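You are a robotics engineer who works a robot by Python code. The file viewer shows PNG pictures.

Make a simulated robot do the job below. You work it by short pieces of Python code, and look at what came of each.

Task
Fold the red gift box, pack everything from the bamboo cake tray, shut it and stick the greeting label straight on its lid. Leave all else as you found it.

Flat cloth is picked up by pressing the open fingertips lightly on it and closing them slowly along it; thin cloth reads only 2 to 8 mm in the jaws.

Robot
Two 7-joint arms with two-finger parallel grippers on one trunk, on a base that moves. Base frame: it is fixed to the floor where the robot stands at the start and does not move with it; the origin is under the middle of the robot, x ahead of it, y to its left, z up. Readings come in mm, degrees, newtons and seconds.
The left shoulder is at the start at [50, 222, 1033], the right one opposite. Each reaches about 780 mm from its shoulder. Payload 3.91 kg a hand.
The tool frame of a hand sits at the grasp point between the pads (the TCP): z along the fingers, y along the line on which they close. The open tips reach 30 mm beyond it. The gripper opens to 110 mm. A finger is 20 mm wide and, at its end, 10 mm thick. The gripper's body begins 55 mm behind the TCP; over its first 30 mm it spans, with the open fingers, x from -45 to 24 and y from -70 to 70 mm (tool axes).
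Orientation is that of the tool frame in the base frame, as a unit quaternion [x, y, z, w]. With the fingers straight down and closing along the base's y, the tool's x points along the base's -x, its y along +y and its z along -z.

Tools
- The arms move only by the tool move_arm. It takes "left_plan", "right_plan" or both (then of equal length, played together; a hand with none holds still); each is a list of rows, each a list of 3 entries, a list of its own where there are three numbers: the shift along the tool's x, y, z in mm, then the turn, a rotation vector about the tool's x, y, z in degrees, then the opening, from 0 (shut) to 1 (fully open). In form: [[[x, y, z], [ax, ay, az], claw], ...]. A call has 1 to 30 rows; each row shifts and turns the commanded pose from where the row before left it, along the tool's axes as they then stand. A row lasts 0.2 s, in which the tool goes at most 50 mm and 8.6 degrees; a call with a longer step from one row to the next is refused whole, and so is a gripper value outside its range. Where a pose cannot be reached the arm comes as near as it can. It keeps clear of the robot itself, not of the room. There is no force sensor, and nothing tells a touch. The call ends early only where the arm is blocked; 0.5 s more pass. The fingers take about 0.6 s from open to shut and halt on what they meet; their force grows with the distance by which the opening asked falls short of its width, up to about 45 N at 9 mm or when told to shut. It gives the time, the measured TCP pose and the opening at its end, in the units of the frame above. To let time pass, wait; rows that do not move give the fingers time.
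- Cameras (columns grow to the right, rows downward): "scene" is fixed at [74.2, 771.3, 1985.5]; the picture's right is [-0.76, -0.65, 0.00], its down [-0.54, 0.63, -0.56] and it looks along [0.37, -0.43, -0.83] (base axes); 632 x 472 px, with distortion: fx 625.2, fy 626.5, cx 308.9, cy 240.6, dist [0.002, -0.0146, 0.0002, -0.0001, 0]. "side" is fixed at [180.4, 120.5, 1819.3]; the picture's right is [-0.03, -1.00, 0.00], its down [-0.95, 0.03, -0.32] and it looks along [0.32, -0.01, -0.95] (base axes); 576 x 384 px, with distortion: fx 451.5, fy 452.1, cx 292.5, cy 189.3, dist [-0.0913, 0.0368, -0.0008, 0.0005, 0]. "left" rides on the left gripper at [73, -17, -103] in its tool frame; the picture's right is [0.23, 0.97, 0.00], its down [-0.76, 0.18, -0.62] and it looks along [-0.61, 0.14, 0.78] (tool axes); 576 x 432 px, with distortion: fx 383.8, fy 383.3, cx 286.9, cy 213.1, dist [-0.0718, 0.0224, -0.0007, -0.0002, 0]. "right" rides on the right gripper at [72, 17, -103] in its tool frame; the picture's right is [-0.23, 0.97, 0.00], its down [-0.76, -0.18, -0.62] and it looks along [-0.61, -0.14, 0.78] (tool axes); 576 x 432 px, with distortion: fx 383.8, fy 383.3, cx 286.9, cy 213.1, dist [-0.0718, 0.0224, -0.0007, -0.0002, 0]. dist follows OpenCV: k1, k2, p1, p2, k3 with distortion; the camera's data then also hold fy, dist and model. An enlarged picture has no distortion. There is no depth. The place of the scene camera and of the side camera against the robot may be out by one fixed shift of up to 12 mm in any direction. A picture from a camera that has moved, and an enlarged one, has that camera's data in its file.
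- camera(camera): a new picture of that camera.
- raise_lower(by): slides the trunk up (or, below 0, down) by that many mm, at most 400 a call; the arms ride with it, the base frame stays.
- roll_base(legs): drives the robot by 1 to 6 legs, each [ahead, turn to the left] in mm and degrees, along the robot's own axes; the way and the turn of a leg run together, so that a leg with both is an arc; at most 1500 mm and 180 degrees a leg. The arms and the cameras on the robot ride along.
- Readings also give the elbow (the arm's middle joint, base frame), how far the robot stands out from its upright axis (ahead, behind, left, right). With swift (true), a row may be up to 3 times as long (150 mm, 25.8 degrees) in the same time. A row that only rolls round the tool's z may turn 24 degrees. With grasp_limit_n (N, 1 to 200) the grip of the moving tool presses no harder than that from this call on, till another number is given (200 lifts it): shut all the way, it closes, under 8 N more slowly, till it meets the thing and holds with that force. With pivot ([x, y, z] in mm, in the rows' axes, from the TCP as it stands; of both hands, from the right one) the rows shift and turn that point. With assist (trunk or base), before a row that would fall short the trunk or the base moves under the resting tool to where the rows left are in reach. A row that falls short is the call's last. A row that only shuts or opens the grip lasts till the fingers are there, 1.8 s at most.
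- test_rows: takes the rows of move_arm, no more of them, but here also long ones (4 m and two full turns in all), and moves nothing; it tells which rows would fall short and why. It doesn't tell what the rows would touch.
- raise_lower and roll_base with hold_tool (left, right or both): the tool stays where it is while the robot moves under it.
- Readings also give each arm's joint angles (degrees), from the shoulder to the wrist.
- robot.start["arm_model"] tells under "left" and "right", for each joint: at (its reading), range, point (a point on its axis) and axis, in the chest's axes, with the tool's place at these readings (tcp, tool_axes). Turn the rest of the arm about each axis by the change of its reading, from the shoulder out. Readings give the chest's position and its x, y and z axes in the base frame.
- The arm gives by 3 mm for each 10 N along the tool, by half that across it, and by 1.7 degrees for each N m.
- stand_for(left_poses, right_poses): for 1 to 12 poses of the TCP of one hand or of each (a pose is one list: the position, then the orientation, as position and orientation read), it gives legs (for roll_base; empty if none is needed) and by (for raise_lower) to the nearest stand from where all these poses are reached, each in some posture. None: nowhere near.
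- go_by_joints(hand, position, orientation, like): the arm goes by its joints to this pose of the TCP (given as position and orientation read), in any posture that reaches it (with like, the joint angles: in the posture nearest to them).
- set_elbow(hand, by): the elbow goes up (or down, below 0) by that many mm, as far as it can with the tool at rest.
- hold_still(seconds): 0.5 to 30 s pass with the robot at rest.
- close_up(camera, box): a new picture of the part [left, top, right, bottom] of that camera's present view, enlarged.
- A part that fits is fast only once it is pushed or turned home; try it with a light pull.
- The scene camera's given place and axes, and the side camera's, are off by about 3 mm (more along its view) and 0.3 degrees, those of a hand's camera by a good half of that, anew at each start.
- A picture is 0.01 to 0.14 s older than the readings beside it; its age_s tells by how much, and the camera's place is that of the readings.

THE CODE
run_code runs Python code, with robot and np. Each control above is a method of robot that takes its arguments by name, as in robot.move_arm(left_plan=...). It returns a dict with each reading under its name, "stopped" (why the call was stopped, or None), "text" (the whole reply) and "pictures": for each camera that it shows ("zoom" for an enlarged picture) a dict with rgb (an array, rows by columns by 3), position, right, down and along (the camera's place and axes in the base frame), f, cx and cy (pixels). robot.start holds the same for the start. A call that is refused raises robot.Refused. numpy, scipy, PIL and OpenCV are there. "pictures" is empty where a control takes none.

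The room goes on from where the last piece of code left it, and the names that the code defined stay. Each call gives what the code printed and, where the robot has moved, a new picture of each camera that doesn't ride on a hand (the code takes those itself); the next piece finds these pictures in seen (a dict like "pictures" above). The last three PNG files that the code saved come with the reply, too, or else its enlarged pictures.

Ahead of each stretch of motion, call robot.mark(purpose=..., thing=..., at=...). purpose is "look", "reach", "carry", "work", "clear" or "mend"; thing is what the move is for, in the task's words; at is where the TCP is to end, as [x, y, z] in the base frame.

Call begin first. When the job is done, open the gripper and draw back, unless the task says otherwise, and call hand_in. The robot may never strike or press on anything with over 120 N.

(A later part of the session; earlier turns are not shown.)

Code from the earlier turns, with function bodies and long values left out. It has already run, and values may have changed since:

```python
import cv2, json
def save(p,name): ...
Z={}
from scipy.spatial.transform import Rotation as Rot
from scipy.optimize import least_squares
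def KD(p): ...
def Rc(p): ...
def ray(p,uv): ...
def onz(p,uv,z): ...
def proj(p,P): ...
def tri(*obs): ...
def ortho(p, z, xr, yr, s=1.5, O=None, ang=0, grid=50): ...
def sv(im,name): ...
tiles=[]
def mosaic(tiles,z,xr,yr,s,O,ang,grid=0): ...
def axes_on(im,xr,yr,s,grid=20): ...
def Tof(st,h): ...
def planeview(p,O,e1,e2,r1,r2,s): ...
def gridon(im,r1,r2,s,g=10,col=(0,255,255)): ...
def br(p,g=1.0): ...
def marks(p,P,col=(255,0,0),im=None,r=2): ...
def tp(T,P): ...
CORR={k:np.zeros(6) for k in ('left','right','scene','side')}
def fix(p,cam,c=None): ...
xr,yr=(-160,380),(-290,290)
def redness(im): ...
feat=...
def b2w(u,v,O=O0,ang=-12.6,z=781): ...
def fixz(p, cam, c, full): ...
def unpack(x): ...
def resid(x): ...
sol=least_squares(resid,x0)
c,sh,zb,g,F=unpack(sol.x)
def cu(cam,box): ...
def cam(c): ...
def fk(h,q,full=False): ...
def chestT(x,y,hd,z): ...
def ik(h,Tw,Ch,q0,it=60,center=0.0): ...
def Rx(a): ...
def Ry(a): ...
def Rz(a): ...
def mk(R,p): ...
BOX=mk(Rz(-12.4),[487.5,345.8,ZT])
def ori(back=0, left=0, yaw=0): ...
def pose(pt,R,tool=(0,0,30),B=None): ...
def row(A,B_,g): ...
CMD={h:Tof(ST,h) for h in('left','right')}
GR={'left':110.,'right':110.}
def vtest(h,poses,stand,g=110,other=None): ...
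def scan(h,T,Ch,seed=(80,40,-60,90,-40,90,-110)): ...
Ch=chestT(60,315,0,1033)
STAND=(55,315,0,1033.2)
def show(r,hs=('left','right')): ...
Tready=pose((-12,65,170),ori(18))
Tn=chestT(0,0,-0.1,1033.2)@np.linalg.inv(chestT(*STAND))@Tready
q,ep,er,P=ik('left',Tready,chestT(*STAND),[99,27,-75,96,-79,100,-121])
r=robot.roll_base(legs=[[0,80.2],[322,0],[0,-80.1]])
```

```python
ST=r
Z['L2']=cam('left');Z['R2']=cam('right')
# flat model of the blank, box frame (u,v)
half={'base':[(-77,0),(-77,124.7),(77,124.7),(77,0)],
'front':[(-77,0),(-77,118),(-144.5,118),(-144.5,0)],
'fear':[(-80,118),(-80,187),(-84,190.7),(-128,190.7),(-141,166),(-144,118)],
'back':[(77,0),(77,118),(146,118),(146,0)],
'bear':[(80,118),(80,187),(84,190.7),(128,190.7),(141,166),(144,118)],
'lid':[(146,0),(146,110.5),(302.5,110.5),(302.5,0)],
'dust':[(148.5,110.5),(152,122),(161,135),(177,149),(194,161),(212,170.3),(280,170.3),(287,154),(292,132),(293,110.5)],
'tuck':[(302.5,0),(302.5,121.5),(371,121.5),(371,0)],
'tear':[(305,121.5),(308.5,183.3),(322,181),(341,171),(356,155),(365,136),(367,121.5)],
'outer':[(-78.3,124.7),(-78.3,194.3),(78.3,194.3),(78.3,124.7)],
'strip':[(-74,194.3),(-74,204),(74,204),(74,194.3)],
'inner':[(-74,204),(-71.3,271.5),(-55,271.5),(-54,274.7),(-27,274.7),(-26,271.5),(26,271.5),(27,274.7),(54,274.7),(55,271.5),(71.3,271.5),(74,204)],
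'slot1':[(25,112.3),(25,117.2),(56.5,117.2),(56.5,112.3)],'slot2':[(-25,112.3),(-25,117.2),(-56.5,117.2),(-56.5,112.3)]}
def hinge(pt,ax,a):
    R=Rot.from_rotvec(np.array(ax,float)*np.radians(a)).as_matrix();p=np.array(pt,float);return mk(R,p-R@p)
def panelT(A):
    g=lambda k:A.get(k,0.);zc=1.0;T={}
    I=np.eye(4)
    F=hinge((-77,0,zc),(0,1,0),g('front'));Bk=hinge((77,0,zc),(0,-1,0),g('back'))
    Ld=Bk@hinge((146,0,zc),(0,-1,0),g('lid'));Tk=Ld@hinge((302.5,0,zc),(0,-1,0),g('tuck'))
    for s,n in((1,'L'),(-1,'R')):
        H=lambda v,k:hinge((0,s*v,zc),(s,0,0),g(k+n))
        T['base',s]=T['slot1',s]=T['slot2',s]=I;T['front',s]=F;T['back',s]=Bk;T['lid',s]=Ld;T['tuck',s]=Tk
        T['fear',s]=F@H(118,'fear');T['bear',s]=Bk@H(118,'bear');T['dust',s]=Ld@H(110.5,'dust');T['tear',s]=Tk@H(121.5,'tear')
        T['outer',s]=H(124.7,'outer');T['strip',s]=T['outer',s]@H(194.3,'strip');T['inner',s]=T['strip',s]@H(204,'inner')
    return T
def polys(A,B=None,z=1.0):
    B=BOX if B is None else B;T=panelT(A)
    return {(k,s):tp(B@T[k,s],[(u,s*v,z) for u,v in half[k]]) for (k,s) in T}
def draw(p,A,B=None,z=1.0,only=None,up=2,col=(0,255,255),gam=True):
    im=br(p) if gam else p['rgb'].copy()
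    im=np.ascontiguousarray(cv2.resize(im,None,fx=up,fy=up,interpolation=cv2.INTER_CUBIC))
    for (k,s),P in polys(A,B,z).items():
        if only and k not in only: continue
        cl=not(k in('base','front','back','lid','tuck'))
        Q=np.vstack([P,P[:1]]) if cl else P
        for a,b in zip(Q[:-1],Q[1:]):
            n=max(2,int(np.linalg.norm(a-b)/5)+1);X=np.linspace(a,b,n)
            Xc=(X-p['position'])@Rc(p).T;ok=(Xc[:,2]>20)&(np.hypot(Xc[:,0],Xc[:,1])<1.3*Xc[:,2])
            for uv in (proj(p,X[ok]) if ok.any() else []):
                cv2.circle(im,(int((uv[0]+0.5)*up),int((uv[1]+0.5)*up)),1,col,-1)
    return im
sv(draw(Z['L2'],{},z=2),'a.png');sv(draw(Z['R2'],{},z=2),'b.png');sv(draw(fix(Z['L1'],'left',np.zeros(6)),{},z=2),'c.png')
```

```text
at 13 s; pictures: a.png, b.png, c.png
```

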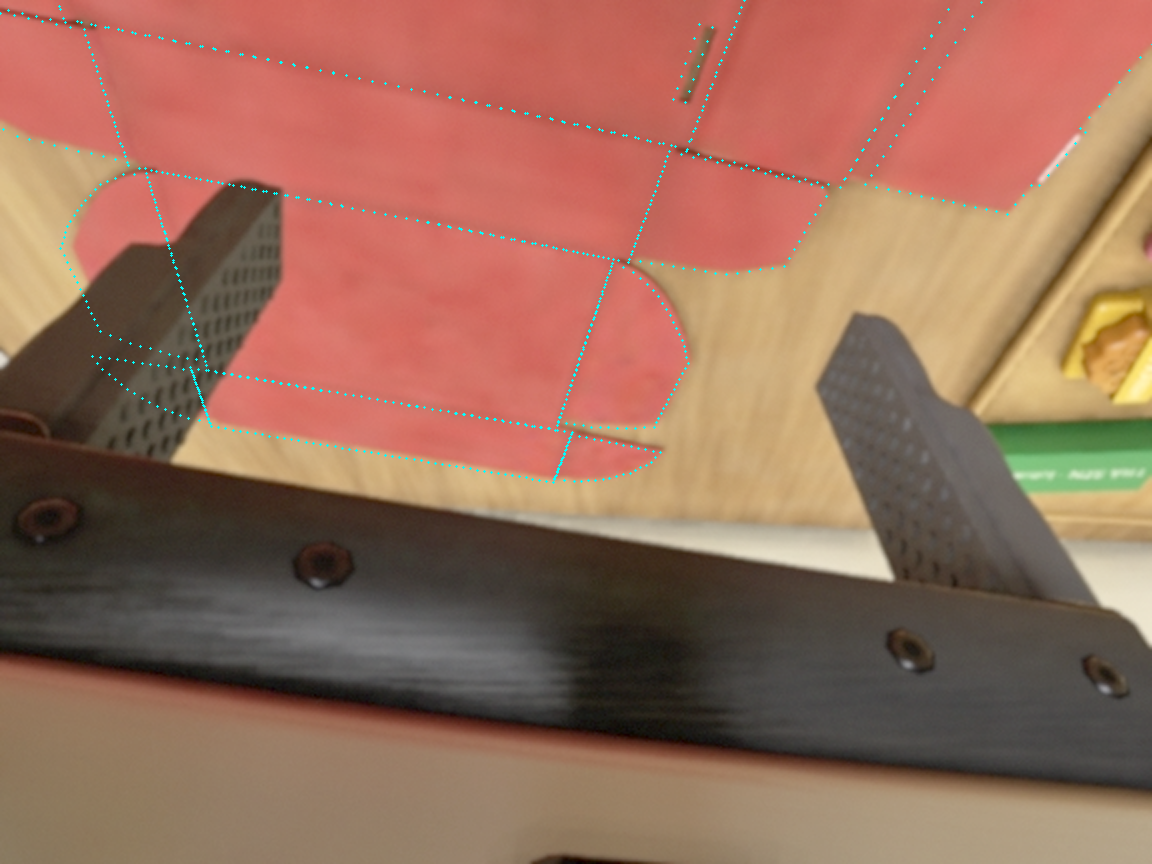

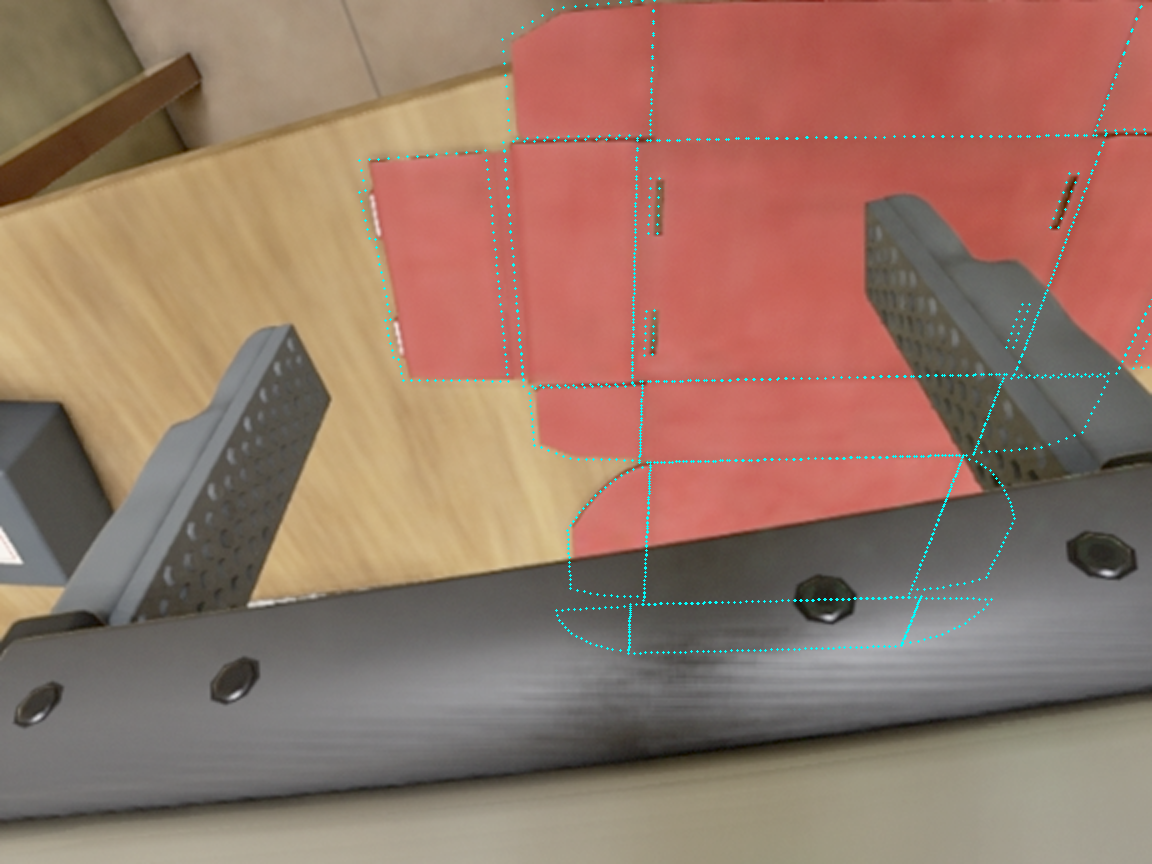

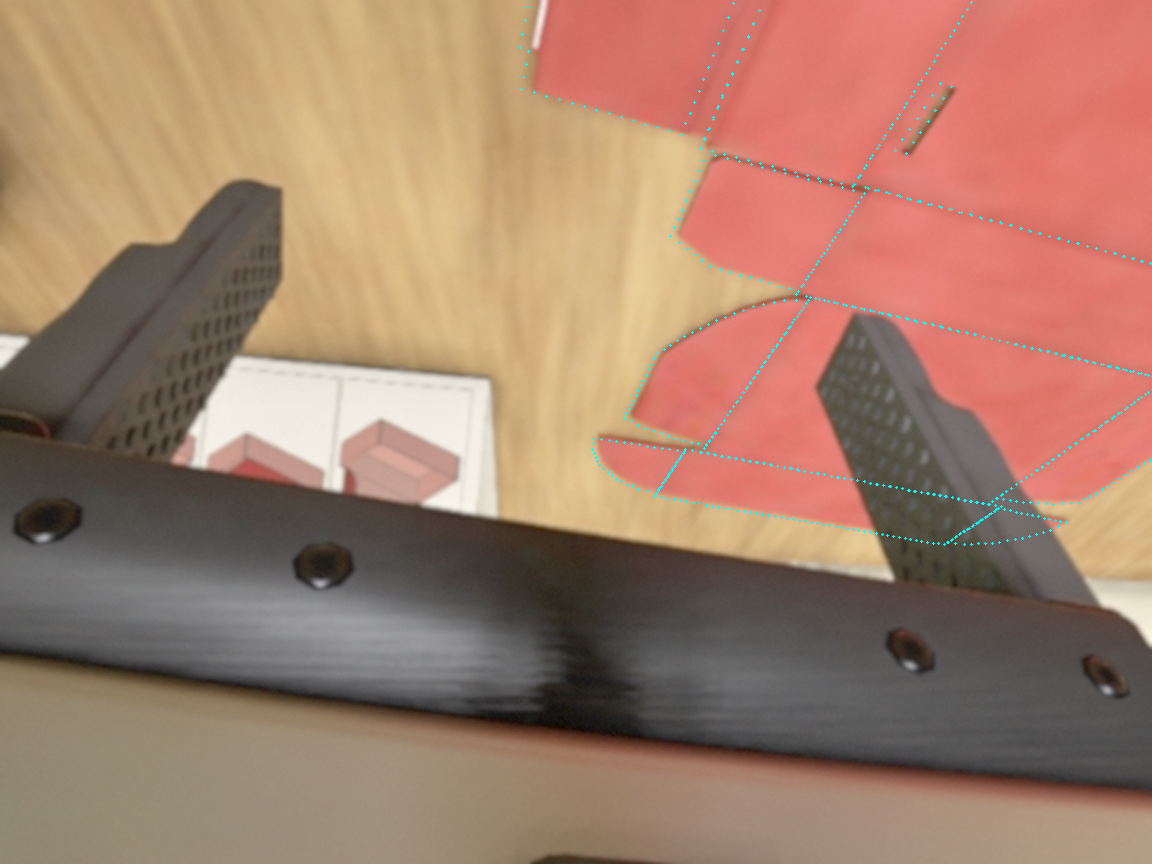

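```python
rawL2=robot.camera(camera='left')['pictures']['left'];rawR2=robot.camera(camera='right')['pictures']['right']
Lt2=[robot.close_up(camera='left',box=[x0,y0,x0+200,y0+150])['pictures']['zoom'] for x0 in (0,125,250,376) for y0 in (0,120)]
Rt2=[robot.close_up(camera='right',box=[x0,y0,x0+200,y0+150])['pictures']['zoom'] for x0 in (150,265,376) for y0 in (0,130)]
def unfix(p,k):
    c=CORR[k];R=Rot.from_rotvec(np.radians(c[3:])).as_matrix().T@Rc(p);q=dict(p);q['right'],q['down'],q['along']=R;q['position']=p['position']-R.T@c[:3];return q
rawL1=unfix(Z['L1'],'left')
O1=(488.3,345.7)
Mref=mosaic([fix(t,'scene') for t in tiles],787,xr,yr,3,O1,-12.4);RMref=redness(Mref)
views={'L1':('left',rawL1,[rawL1]),'L2':('left',rawL2,Lt2),'R2':('right',rawR2,Rt2)}
good={'L1':[(40,-114),(78,-192),(135,-180),(146,-113),(280,-168),(310,-180),(297,-115)],
'L2':[(40,115),(70,272),(78,193),(135,180),(146,113),(280,168),(310,180),(297,115),(368,121)],
'R2':[(-41,115),(40,-114),(-41,-114),(-72,-271),(78,-192),(-80,-192),(135,-180),(146,-113)]}
obs2=[]
for nm,(k,raw,ts) in views.items():
    Mv=redness(mosaic([fix(t,k) for t in ts],787,xr,yr,3,O1,-12.4))
    for f in good[nm]:
        i=feat.index(f);d=Rz(12.4)[:2,:2]@(F[i]-np.array(O1));u,v=d
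        r0,c0=int(round((380-u)*3)),int(round((290-v)*3));h=54 if abs(f[1])<116 and abs(f[0])<50 else 33
        t=RMref[r0-h:r0+h,c0-h:c0+h];a0,b0=max(r0-h-15,0),max(c0-h-15,0)
        res=cv2.matchTemplate(Mv[a0:r0+h+15,b0:c0+h+15],t,cv2.TM_CCOEFF_NORMED);_,mx,_,loc=cv2.minMaxLoc(res)
        dr,dc=loc[1]+a0-(r0-h),loc[0]+b0-(c0-h);print(nm,f,round(mx,2),round(-dr/3,1),round(-dc/3,1))
        if mx>0.9: obs2.append((nm,i,proj(fix(raw,k),b2w(u-dr/3,v-dc/3,O1,-12.4,787))[0]))
def resid2(x):
    r=list(resid(x[:-18]));c,sh,zb,g,F_=unpack(x[:-18]);e=x[-18:].reshape(3,6)
    r+=list((e/np.array([.3,.3,.3,.05,.05,.05])).ravel())
    Pf={nm:fix(raw,k,c[k]+e[j]) for j,(nm,(k,raw,ts)) in enumerate(views.items())}
    for nm,i,uv in obs2: r+=list((proj(Pf[nm],[F_[i,0],F_[i,1],zb])[0]-uv)/0.5)
    return np.array(r)
sol2=least_squares(resid2,np.r_[sol.x,np.zeros(18)])
c,sh,zb,g,F2=unpack(sol2.x[:-18])
np.set_printoptions(precision=2)
print(c,sh,zb,g,np.sqrt(np.mean(sol2.fun**2)),sol2.x[-18:])
cov=np.linalg.inv(sol2.jac.T@sol2.jac);print('sd z',np.sqrt(cov[27,27]),np.sqrt(np.diag(cov)[33:37]));print(F2[:4],F2[:4].mean(0))
```

```text
L1 (40, -114) 0.95 0.0 1.0
L1 (78, -192) 0.96 -0.3 0.7
L1 (135, -180) 0.98 0.7 2.0
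L1 (146, -113) 0.91 -0.3 -1.7
L1 (280, -168) 0.96 -0.3 1.0
L1 (310, -180) 0.95 -2.3 1.0
L1 (297, -115) 0.93 -1.0 -0.7
L2 (40, 115) 0.99 0.0 3.0
L2 (70, 272) 0.99 0.0 3.0
L2 (78, 193) 0.99 0.0 3.0
L2 (135, 180) 1.0 1.0 1.0
L2 (146, 113) 0.99 -0.7 3.0
L2 (280, 168) 0.99 -0.7 3.3
L2 (310, 180) 0.99 -1.0 3.3
L2 (297, 115) 0.98 -1.3 3.0
L2 (368, 121) 0.99 -1.0 3.0
R2 (-41, 115) 1.0 0.7 2.0
R2 (40, -114) 0.99 0.0 2.0
R2 (-41, -114) 1.0 0.0 2.0
R2 (-72, -271) 1.0 0.0 2.3
R2 (78, -192) 0.99 0.0 1.7
R2 (-80, -192) 1.0 0.0 2.0
R2 (135, -180) 1.0 0.0 2.0
R2 (146, -113) 0.99 -0.3 1.3
{'left': array([-0.16,  2.58, -2.  ,  0.28, -0.28,  0.04]), 'right': array([ 0.2 , -1.56, -0.75,  0.14,  0.03, -0.05]), 'scene': array([-4.5 , -3.26,  5.76, -0.25,  0.18,  0.23]), 'side': array([ 0.36, -2.47,  5.87, -0.08,  0.03, -0.02])} [ 4.84 -0.68 -2.36] 784.5879517664648 [ 56.71  23.11 -65.06  25.9   47.25] 0.5859754439065004 [-0.27 -0.06 -0.   -0.    0.04  0.02 -0.2  -0.11 -0.   -0.02  0.05  0.01 -0.13 -0.02 -0.13 -0.01  0.01  0.03]
sd z 0.7938310800301422 [0.76 0.53 0.72 0.59]
[[554.16 450.58]
 [475.36 467.62]
 [505.65 227.36]
 [426.59 244.5 ]] [490.44 347.52]
at 13 s; pictures: 101_zoom.png, 102_zoom.png, 103_zoom.png
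```

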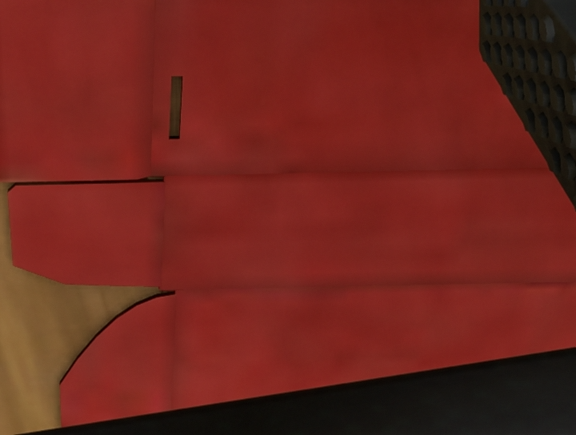

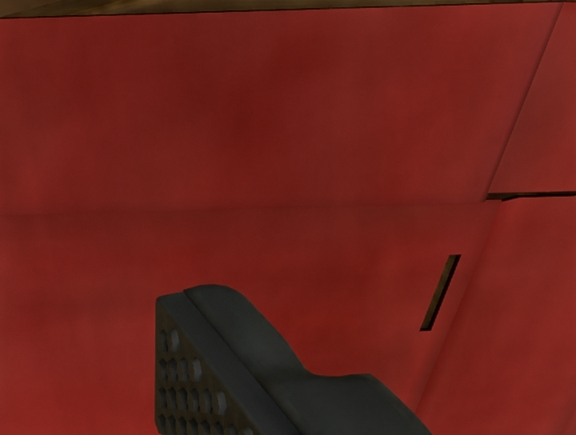

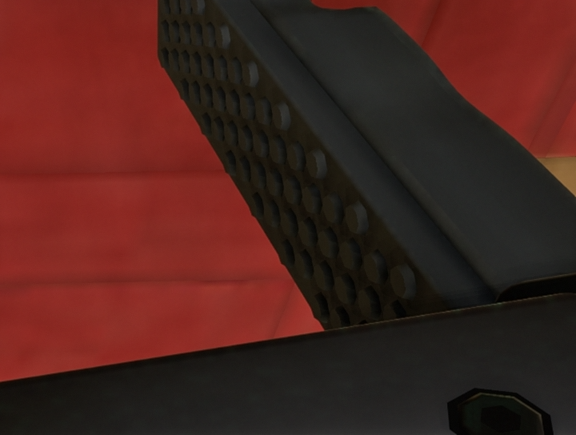

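```python
np.set_printoptions(precision=1)
CORR.update(c)
ZT=782.8
cen=F2[:4].mean(0);dv=(F2[0]+F2[1]-F2[2]-F2[3]);ang=np.degrees(np.arctan2(-dv[0],dv[1]));print(ang)
BOX=mk(Rz(ang),[cen[0]-0.3,cen[1],ZT])
def interp(A,B_,t):
    D=Rot.from_matrix(A[:3,:3].T@B_[:3,:3]).as_rotvec()
    return mk(A[:3,:3]@Rot.from_rotvec(D*t).as_matrix(),A[:3,3]*(1-t)+B_[:3,3]*t)
def dist(A,B_): return np.linalg.norm(A[:3,3]-B_[:3,3]),np.degrees(np.linalg.norm(Rot.from_matrix(A[:3,:3].T@B_[:3,:3]).as_rotvec()))
def path(h,wps,start=None,blend=True):
    """wps: (T, opening mm or None, mm per row[, blend radius]) -> one (T,g) per row, corners rounded"""
    A,g0=(CMD[h],GR[h]) if start is None else start
    K=[(A,g0,0,0)]
    for w in wps: K.append((w[0],K[-1][1] if w[1] is None else w[1],w[2],w[3] if len(w)>3 else 0))
    dur=[]
    for a,b in zip(K[:-1],K[1:]):
        d,an=dist(a[0],b[0]);dur.append(max(d/b[2],an/min(8.0,b[2]*0.4+1.5),abs(b[1]-a[1])/30,1e-3))
    tk=np.r_[0,np.cumsum(dur)]
    def lin(t):
        i=int(np.clip(np.searchsorted(tk,t)-1,0,len(dur)-1));s=np.clip((t-tk[i])/dur[i],0,1)
        return interp(K[i][0],K[i+1][0],s),K[i][1]*(1-s)+K[i+1][1]*s
    def at(t):
        for i in range(1,len(K)-1):
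            if K[i][3]>0:
                d0=dist(K[i-1][0],K[i][0])[0];d1=dist(K[i][0],K[i+1][0])[0]
                a=dur[i-1]*min(0.5,K[i][3]/max(d0,1e-6));b=dur[i]*min(0.5,K[i][3]/max(d1,1e-6))
                if tk[i]-a<t<tk[i]+b:
                    # quadratic Bezier, time-warped so that speed is continuous at both ends
                    x=t-(tk[i]-a);s=x/(2*a) if abs(a-b)<1e-9 else (-2*a+np.sqrt(4*a*a+4*(b-a)*x))/(2*(b-a))
                    P0,P2=lin(tk[i]-a)[0],lin(tk[i]+b)[0]
                    return interp(interp(P0,K[i][0],s),interp(K[i][0],P2,s),s),lin(t)[1]
        return lin(t)
    n=max(1,int(np.ceil(tk[-1]-1e-6)))
    return [at(tk[-1]*(k+1)/n) for k in range(n)]
def stretch(h,P,n):
    if len(P)==n: return P
    Q=[(CMD[h],GR[h])]+P;out=[]
    for k in range(1,n+1):
        t=k*len(P)/n;i=min(int(t),len(P)-1);s=t-i
        out.append((interp(Q[i][0],Q[i+1][0],s),Q[i][1]*(1-s)+Q[i+1][1]*s))
    return out
def rows_of(h,P):
    A=CMD[h];R_=[]
    for T,g in P: R_.append(row(A,T,g));A=T
    return R_
def plans(left,right,sync):
    d={h:P for h,P in(('left',left),('right',right)) if P}
    n=max(len(P) for P in d.values())
    for h in d: d[h]=stretch(h,d[h],n) if sync else d[h]+[d[h][-1]]*(n-len(d[h]))
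    return d,n
def test(left=None,right=None,sync=True):
    d,n=plans(left,right,sync);k=int(np.ceil(n/30))
    idx=sorted(set(list(range(n-1,-1,-k))))
    try: return '%d rows: '%n+robot.test_rows(**{h+'_plan':rows_of(h,[P[i] for i in idx]) for h,P in d.items()})['text']
    except robot.Refused as e: return 'REF '+str(e)
def inb(T,tool=(0,0,0)): return tp(np.linalg.inv(BOX)@T,tool)
def report(r,hs=('left','right')):
    print('stopped',r['stopped'],'t',r['clock'],'chest',r['chest position'],'out',r['stands out'])
    for h in hs:
        T=Tof(r,h);e=BOX[:3,:3].T@(T[:3,3]-CMD[h][:3,3])
        print(' ',h,'tip(box)',inb(T,(0,0,30)),'meas-cmd(box)',e,'ang %.1f'%dist(T,CMD[h])[1],'w',r[h+'_width'],'q',np.round(r[h+'_joint angles']).astype(int),'elbow',r[h+'_elbow'])
def go(left=None,right=None,sync=True,quiet=False,**kw):
    global ST
    d,n=plans(left,right,sync);k=int(np.ceil(n/30));m=int(np.ceil(n/k))
    for i in range(0,n,m):
        r=robot.move_arm(**{h+'_plan':rows_of(h,P[i:i+m]) for h,P in d.items()},**kw);ST=r
        for h,P in d.items(): CMD[h],GR[h]=P[i:i+m][-1]
        if r['stopped']:
            print('STOPPED',r['text']);break
    if not quiet: report(ST)
    return ST
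def resync(hs=('left','right')):
    for h in hs: CMD[h]=Tof(ST,h)
def mark(purpose,thing,T): robot.mark(purpose=purpose,thing=thing,at=[round(float(x),1) for x in T[:3,3]])
resync()
HOLD=lambda z:pose((-20,65,z),ori(18),(10,0,30))
PL=path('left',[(HOLD(22),70,35),(HOLD(0),70,6)])
FR=lambda u,z,lean=30:pose((u,-108,z),ori(lean),(-10,0,30))
PR=path('right',[(FR(-158,90),0,45,40),(FR(-156,12),0,25)])
print(test(PL,PR))
```

```text
-12.295542690086117
8 rows: right hand would fall short: row 4, 5, 6, 7, 8 (row 4: the arm would meet the robot's body; short by 28.0 mm and 4.0 degrees; no clear posture reaches the last pose from here; it does with the base -100.0 mm ahead and 0.0 to the left; it does with the tool turned by [-7.0, 12.0, -5.0] degrees about the base axes; with assist the robot looks for a place from which the rows are in reach)
at 13 s; pictures: scene, side
```

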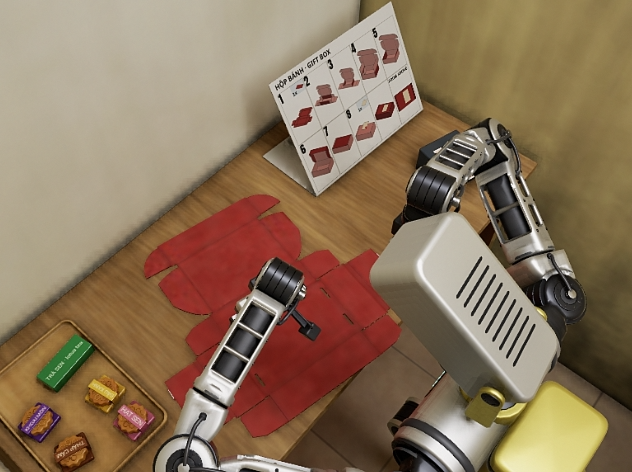

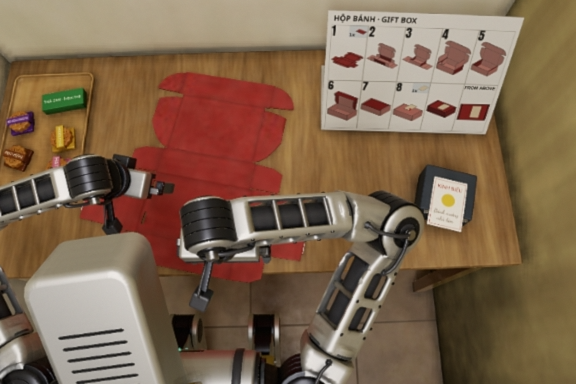

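```python
for lean in (15,20,24,27):
    PR=path('right',[(FR(-156,120,10),0,45,60),(FR(-156,12,lean),0,25),(FR(-152,-14,lean),0,10),(FR(-140,-8,lean),0,10),(FR(-135,25,lean),0,10)])
    print(lean,test(None,PR))
im=mosaic([fix(t,'scene') for t in tiles],784.6,(-160,380),(-290,290),6,BOX[:2,3],ang)
im=np.clip(im.astype(float)*1.5,0,255).astype(np.uint8)
def crop(im,ur,vr,s=6,g=10):
    c=im[int((380-ur[1])*s):int((380-ur[0])*s),int((290-vr[1])*s):int((290-vr[0])*s)].copy()
    return axes_on(c,ur,vr,s,g)
sv(crop(im,(-160,0),(-285,-90)),'a.png');sv(crop(im,(0,160),(90,285)),'b.png');sv(crop(im,(200,378),(90,200)),'c.png')
```

```text
15 16 rows: every row is in reach
20 16 rows: every row is in reach
24 16 rows: right hand would fall short: row 10, 11 (row 10: the arm would meet the robot's body; short by 5.0 mm and 0.0 degrees; another posture of the arm reaches the last pose; with assist the robot looks for a place from which the rows are in reach)
27 16 rows: right hand would fall short: row 9, 10, 11 (row 9: the arm would meet the robot's body; short by 4.0 mm and 0.0 degrees; another posture of the arm reaches the last pose; with assist the robot looks for a place from which the rows are in reach)
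at 13 s; pictures: scene, side, a.png, b.png, c.png
```

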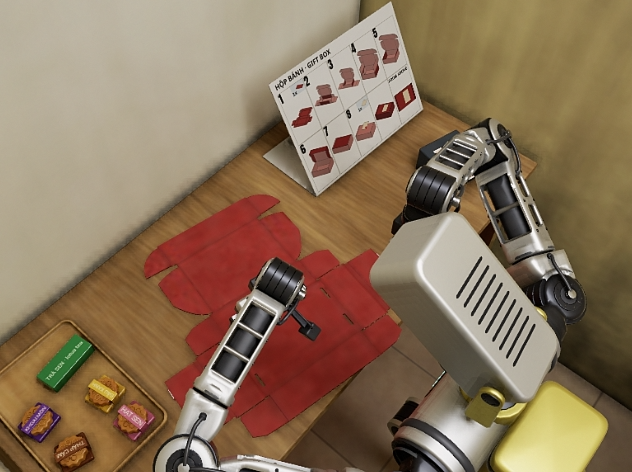

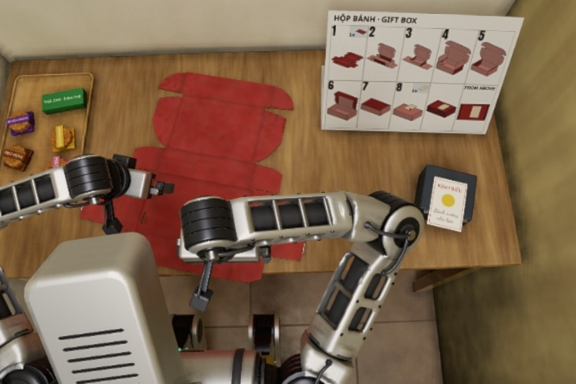

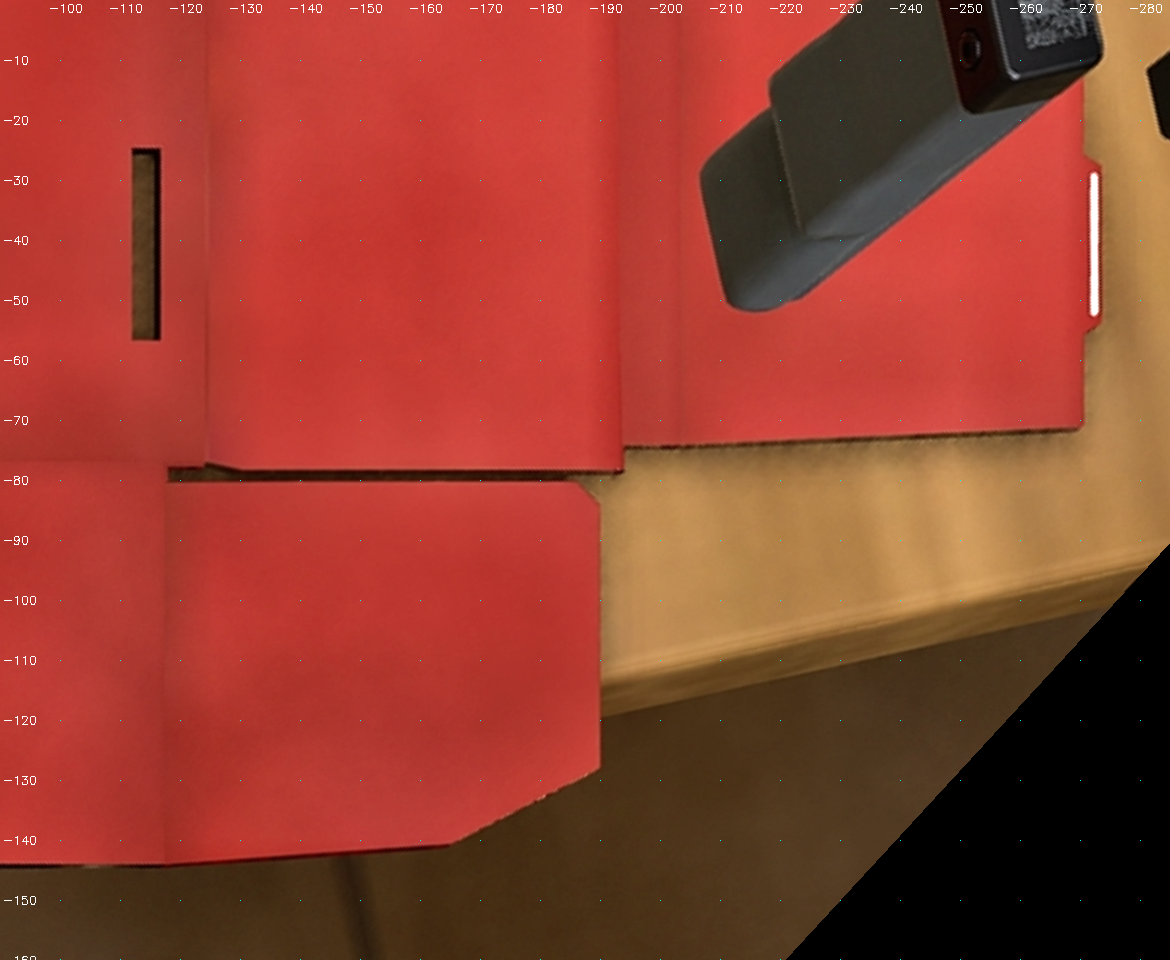

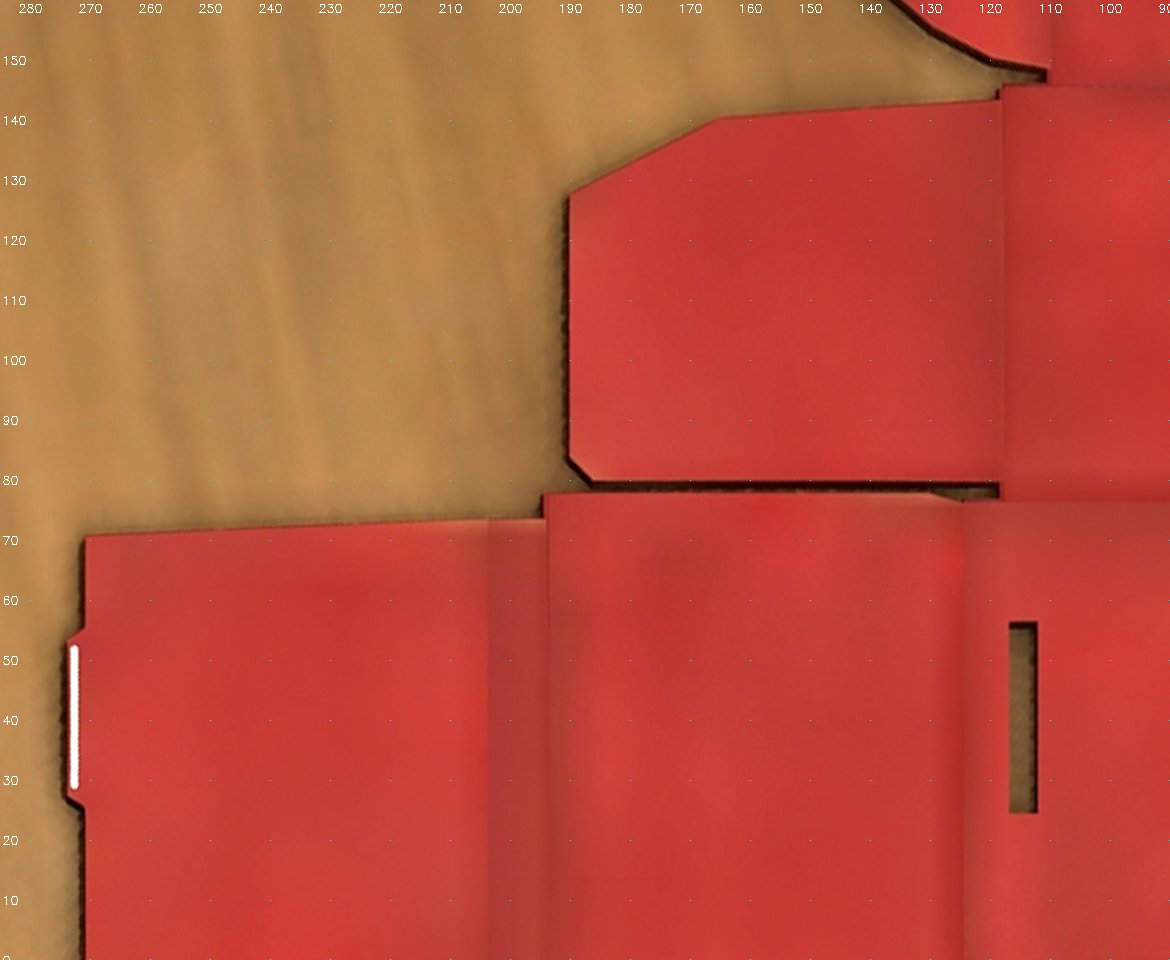

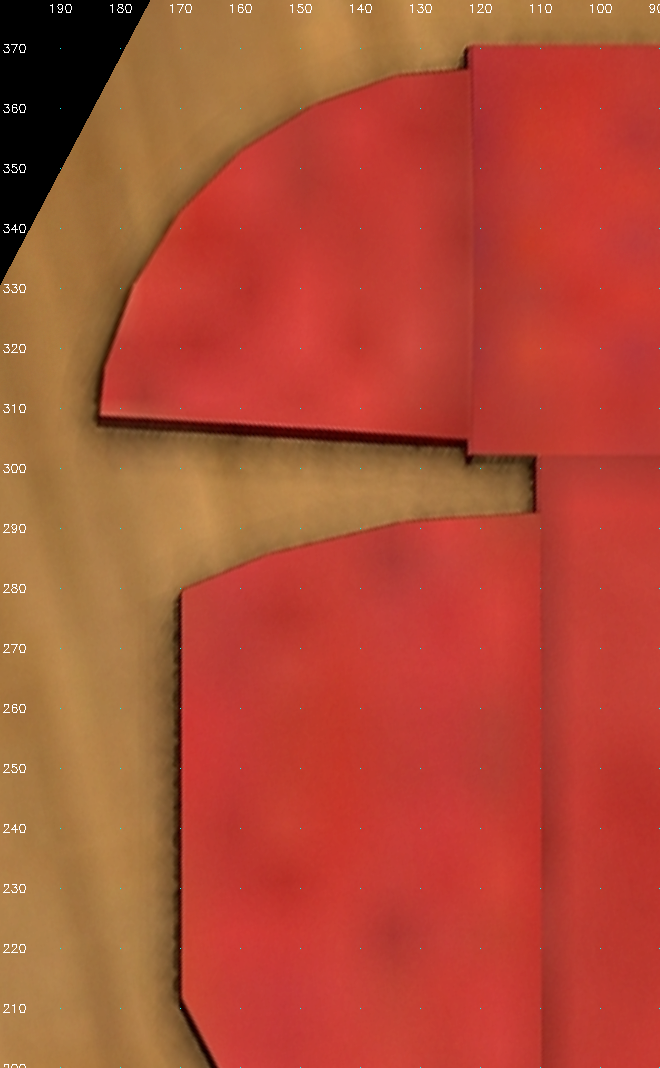

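```python
half={'base':[(-76.7,0),(-76.7,124.3),(76.7,124.3),(76.7,0)],
'front':[(-76.7,0),(-76.7,117.6),(-144,117.6),(-144,0)],
'fear':[(-80,117.6),(-80,186),(-84,190),(-127.7,190),(-140.4,165),(-143.5,117.6)],
'back':[(76.7,0),(76.7,117.6),(146,117.6),(146,0)],
'bear':[(80,117.6),(80,186),(84,190),(127.7,190),(140.4,165),(143.5,117.6)],
'lid':[(146,0),(146,110),(302,110),(302,0)],
'dust':[(148.7,110),(150,119),(156,129),(164,138),(177,149),(194,160),(211.5,169.8),(279.7,169.8),(286,154.5),(291.2,132.5),(292.7,110)],
'tuck':[(302,0),(302,121.3),(370.5,121.3),(370.5,0)],
'tear':[(304.2,121.3),(308,183.2),(317,182.7),(331,177.5),(343,169.5),(353,160),(360.5,148),(365.6,134),(366.7,121.3)],
'outer':[(-76.7,124.3),(-78.2,130),(-78.2,193.6),(78.2,193.6),(78.2,130),(76.7,124.3)],
'strip':[(-73.8,193.6),(-73.8,203.5),(73.8,203.5),(73.8,193.6)],
'inner':[(-73.8,203.5),(-71,270.7),(-55.5,270.7),(-53.7,273.7),(-27.4,273.7),(-25.7,270.7),(25.7,270.7),(27.4,273.7),(53.7,273.7),(55.5,270.7),(71,270.7),(73.8,203.5)],
'slot1':[(24.6,112),(24.6,116.8),(56.5,116.8),(56.5,112)],'slot2':[(-24.6,112),(-24.6,116.8),(-56.5,116.8),(-56.5,112)]}
def panelT(A):
    g=lambda k:A.get(k,0.);zc=0.75;T={}
    I=np.eye(4)
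    F=hinge((-76.7,0,zc),(0,1,0),g('front'));Bk=hinge((76.7,0,zc),(0,-1,0),g('back'))
    Ld=Bk@hinge((146,0,zc),(0,-1,0),g('lid'));Tk=Ld@hinge((302,0,zc),(0,-1,0),g('tuck'))
    for s,n in((1,'L'),(-1,'R')):
        H=lambda v,k:hinge((0,s*v,zc),(s,0,0),g(k+n))
        T['base',s]=T['slot1',s]=T['slot2',s]=I;T['front',s]=F;T['back',s]=Bk;T['lid',s]=Ld;T['tuck',s]=Tk
        T['fear',s]=F@H(117.6,'fear');T['bear',s]=Bk@H(117.6,'bear');T['dust',s]=Ld@H(110,'dust');T['tear',s]=Tk@H(121.3,'tear')
        T['outer',s]=H(124.3,'outer');T['strip',s]=T['outer',s]@H(193.6,'strip');T['inner',s]=T['strip',s]@H(203.5,'inner')
    return T
FR=lambda u,z,lean=21:pose((u,-112,z),ori(lean),(-10,0,30))
PL=path('left',[(HOLD(20),70,30),(HOLD(-1),70,5)])
PR=path('right',[(FR(-152,110,12),0,35,60),(FR(-150,15),0,25)])
print(test(PL,PR))
mark('reach','red gift box',PL[-1][0])
go(PL,PR)
pR=cam('right');pL=cam('left');sv(draw(pR,{},z=1.5),'a.png');sv(draw(pL,{},z=1.5),'b.png')
```

```text
10 rows: every row is in reach
stopped None t 15.6 chest [64.4, 325.5, 1035.1] out [445.0, 293.0, 447.0, 315.0]
  left tip(box) [-10.3  66.9   3.3] meas-cmd(box) [0.1 1.9 1.2] ang 0.4 w 70.0 q [  82   38  -89  119 -115   83 -110] elbow [363.5, 708.6, 1000.3]
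  right tip(box) [-158.7 -110.2   12.3] meas-cmd(box) [0.7 1.7 0.9] ang 0.2 w 0.0 q [ 103    8 -107  142 -106   88  -32] elbow [401.0, 76.7, 1098.0]
at 16 s; pictures: scene, side, a.png, b.png
```

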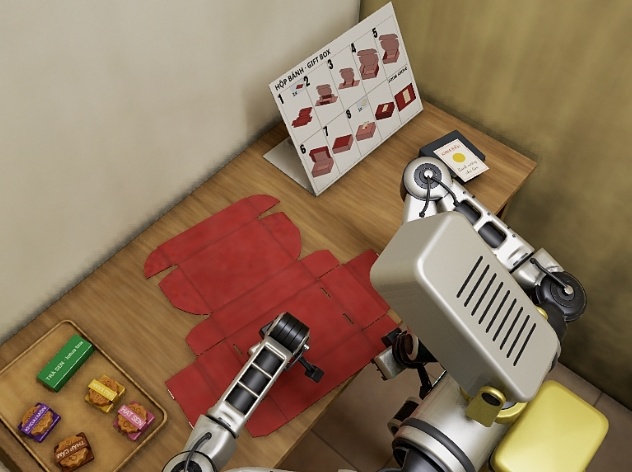

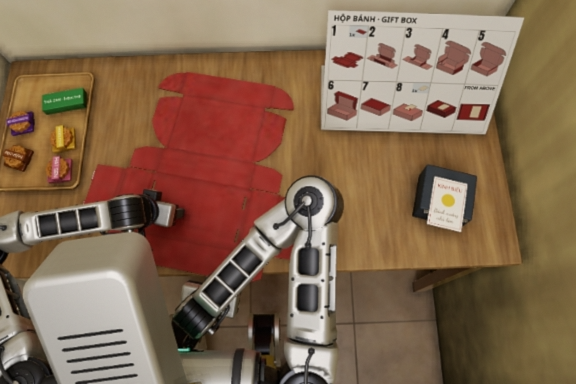

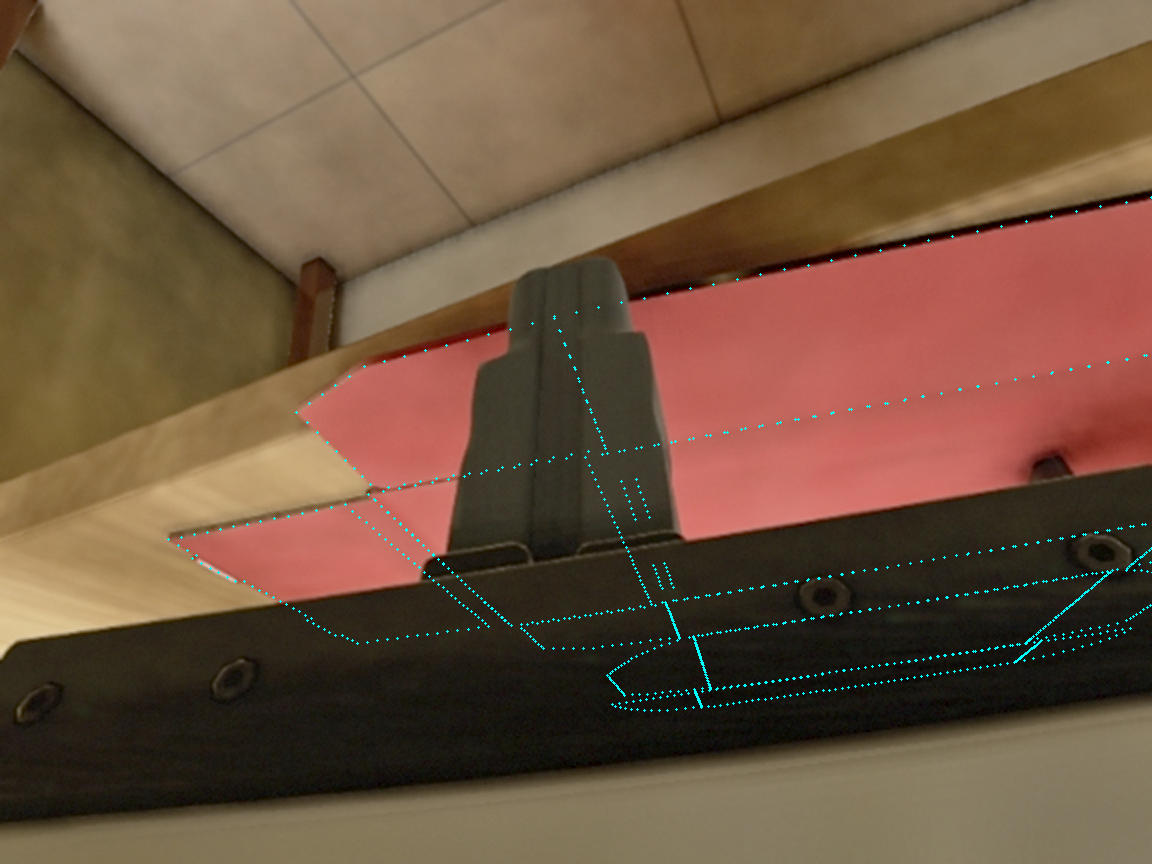

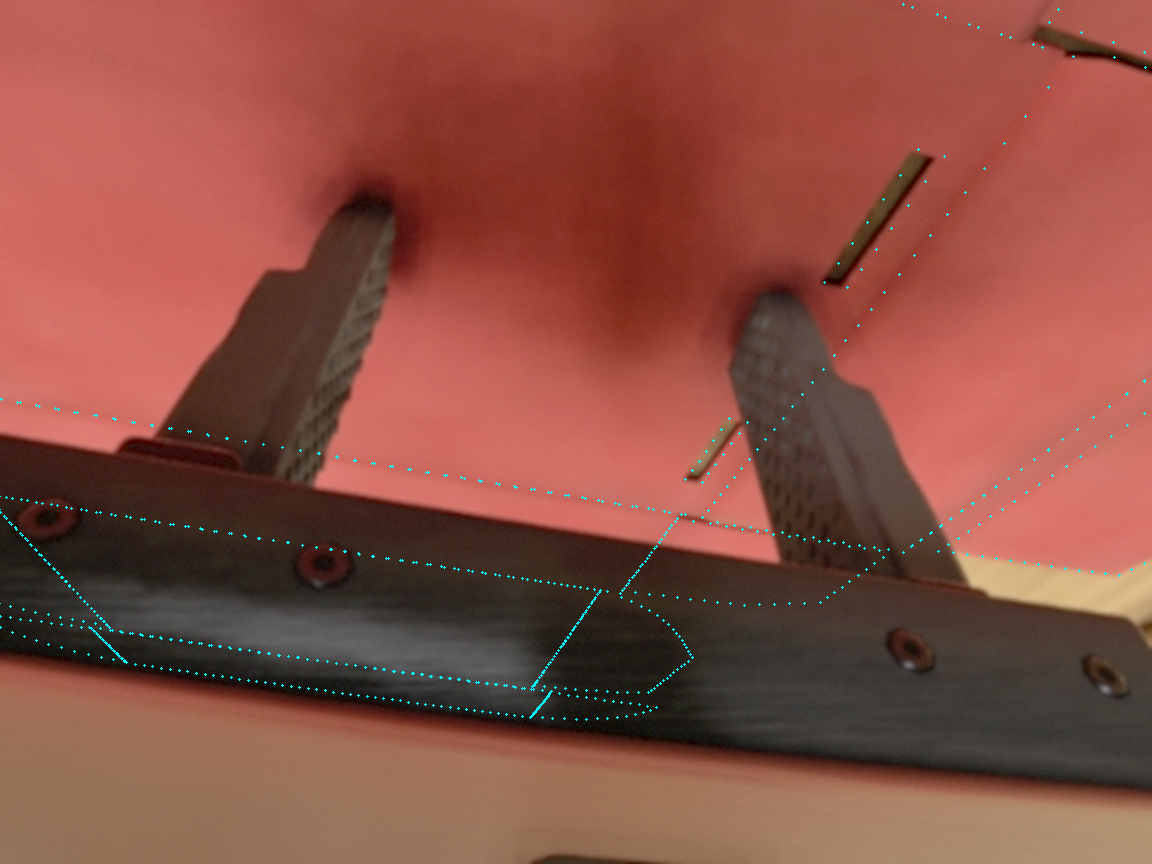

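```python
resync()
PL=path('left',[(mk(CMD['left'][:3,:3],CMD['left'][:3,3]+[0,0,-5]),70,2)])
PR=path('right',[(FR(-147,-15),0,12,5),(FR(-140.5,-15),0,5)])
print(test(PL,PR))
mark('work','red gift box',PR[-1][0])
go(PL,PR)
print(inb(Tof(ST,'left'),(10,40,30)),inb(Tof(ST,'left'),(10,-40,30)),inb(Tof(ST,'right'),(-10,0,30)))
pR=cam('right');sv(draw(pR,{},z=1.5),'a.png')
```

```text
4 rows: every row is in reach
stopped None t 16.8 chest [65.0, 325.2, 1035.6] out [445.0, 293.0, 446.0, 320.0]
  left tip(box) [-10.2  65.4   4. ] meas-cmd(box) [ 0.  -1.5  5.7] ang 0.3 w 69.4 q [  82   38  -89  119 -115   83 -110] elbow [363.5, 708.6, 1000.3]
  right tip(box) [-150.3 -113.8  -19.1] meas-cmd(box) [-0.5 -1.9 -0.5] ang 0.2 w 0.0 q [ 100    8 -114  141 -114   86  -33] elbow [408.7, 77.1, 1079.8]
[-19.4 105.5   0.9] [-20.   25.5   0.8] [-141.  -113.9  -15.5]
at 17 s; pictures: scene, side, a.png
```

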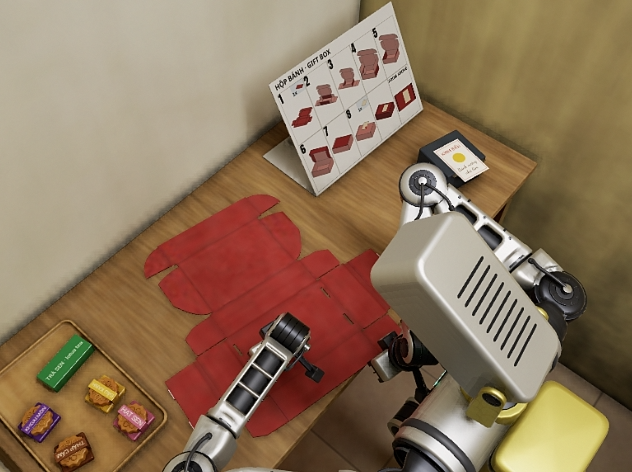

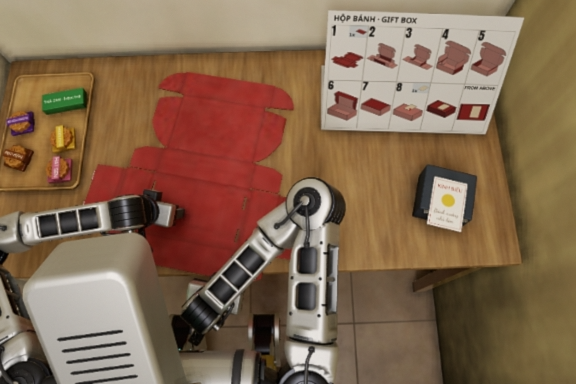

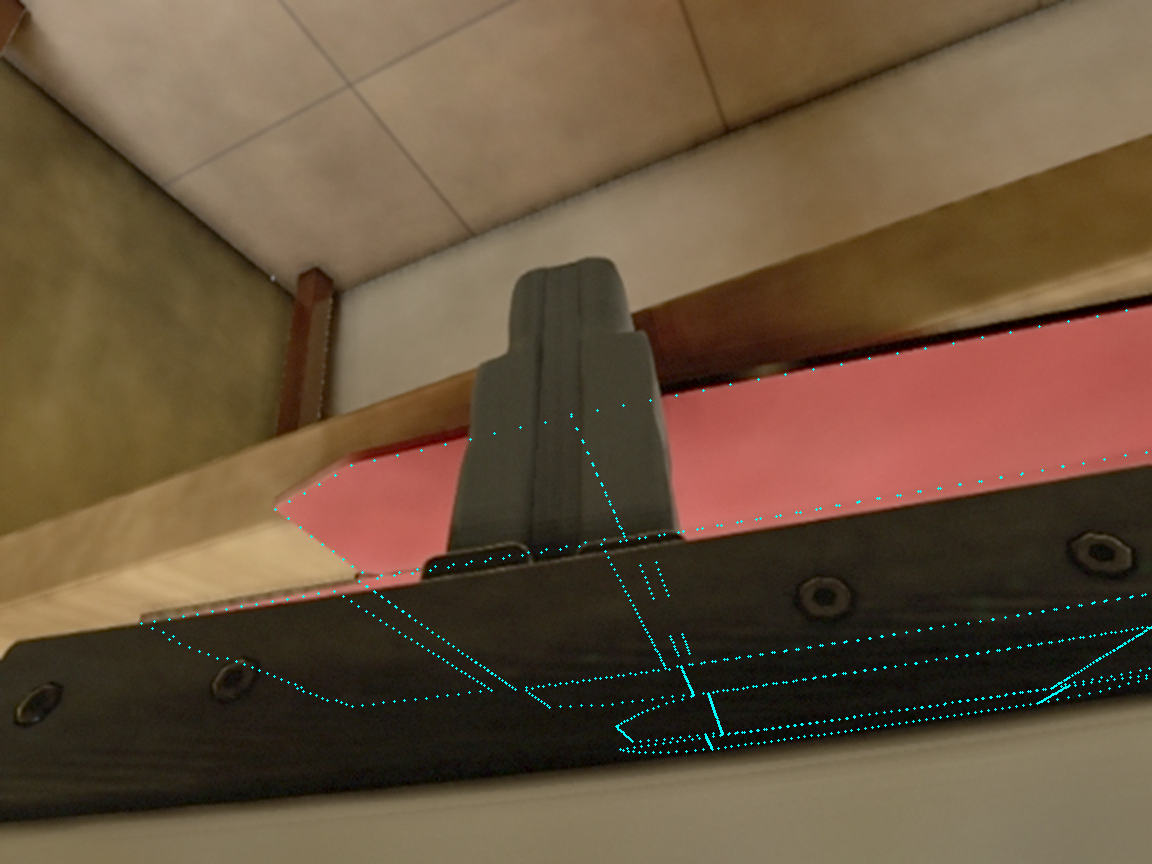

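```python
CMD['right']=mk(CMD['right'][:3,:3],CMD['right'][:3,3]+BOX[:3,:3]@np.array([-0.5,-1.5,-0.5]))
def E_front(a):
    ar=np.radians(a);d=np.array([-np.cos(ar),np.sin(ar)]);n=np.array([-np.sin(ar),-np.cos(ar)]);H=np.array([-76.7,0.5])
    if a<69: return H+67.3*d+0.75*n+14*np.array([np.sin(np.radians(21)),-np.cos(np.radians(21))])
    return H+53.3*d+0.75*n
PR=[(FR(*E_front(a)),0) for a in [0,4,9,15,22,30,38,46,54,62,70,78,86,94,101,107,112,112]]
print([np.round(E_front(a),1) for a in (0,9,15,69,112)])
print(test(None,PR))
mark('work','red gift box',PR[-1][0])
go(None,PR)
pR=cam('right');sv(draw(pR,{'front':112},z=0.75),'a.png')
p1=cu('scene',[220,280,420,440]);sv(draw(p1,{'front':112},z=0.75),'b.png')
```

```text
[array([-139. ,  -13.3]), array([-138.3,   -2.8]), array([-136.9,    4.1]), array([-96.5,  50. ]), array([-57.4,  50.2])]
18 rows: every row is in reach
stopped None t 20.6 chest [65.2, 325.0, 1035.4] out [446.0, 293.0, 445.0, 387.0]
  left tip(box) [-9.3 63.9  3.4] meas-cmd(box) [ 0.8 -3.1  5. ] ang 0.7 w 70.0 q [  82   38  -89  118 -115   83 -110] elbow [367.0, 710.0, 1001.8]
  right tip(box) [ -65.8 -113.3   47.3] meas-cmd(box) [ 0.9 -1.1  0.7] ang 0.3 w 0.0 q [ 108   23 -106  133 -102   84  -58] elbow [378.0, -3.0, 1114.7]
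at 21 s; pictures: scene, side, a.png, b.png
```

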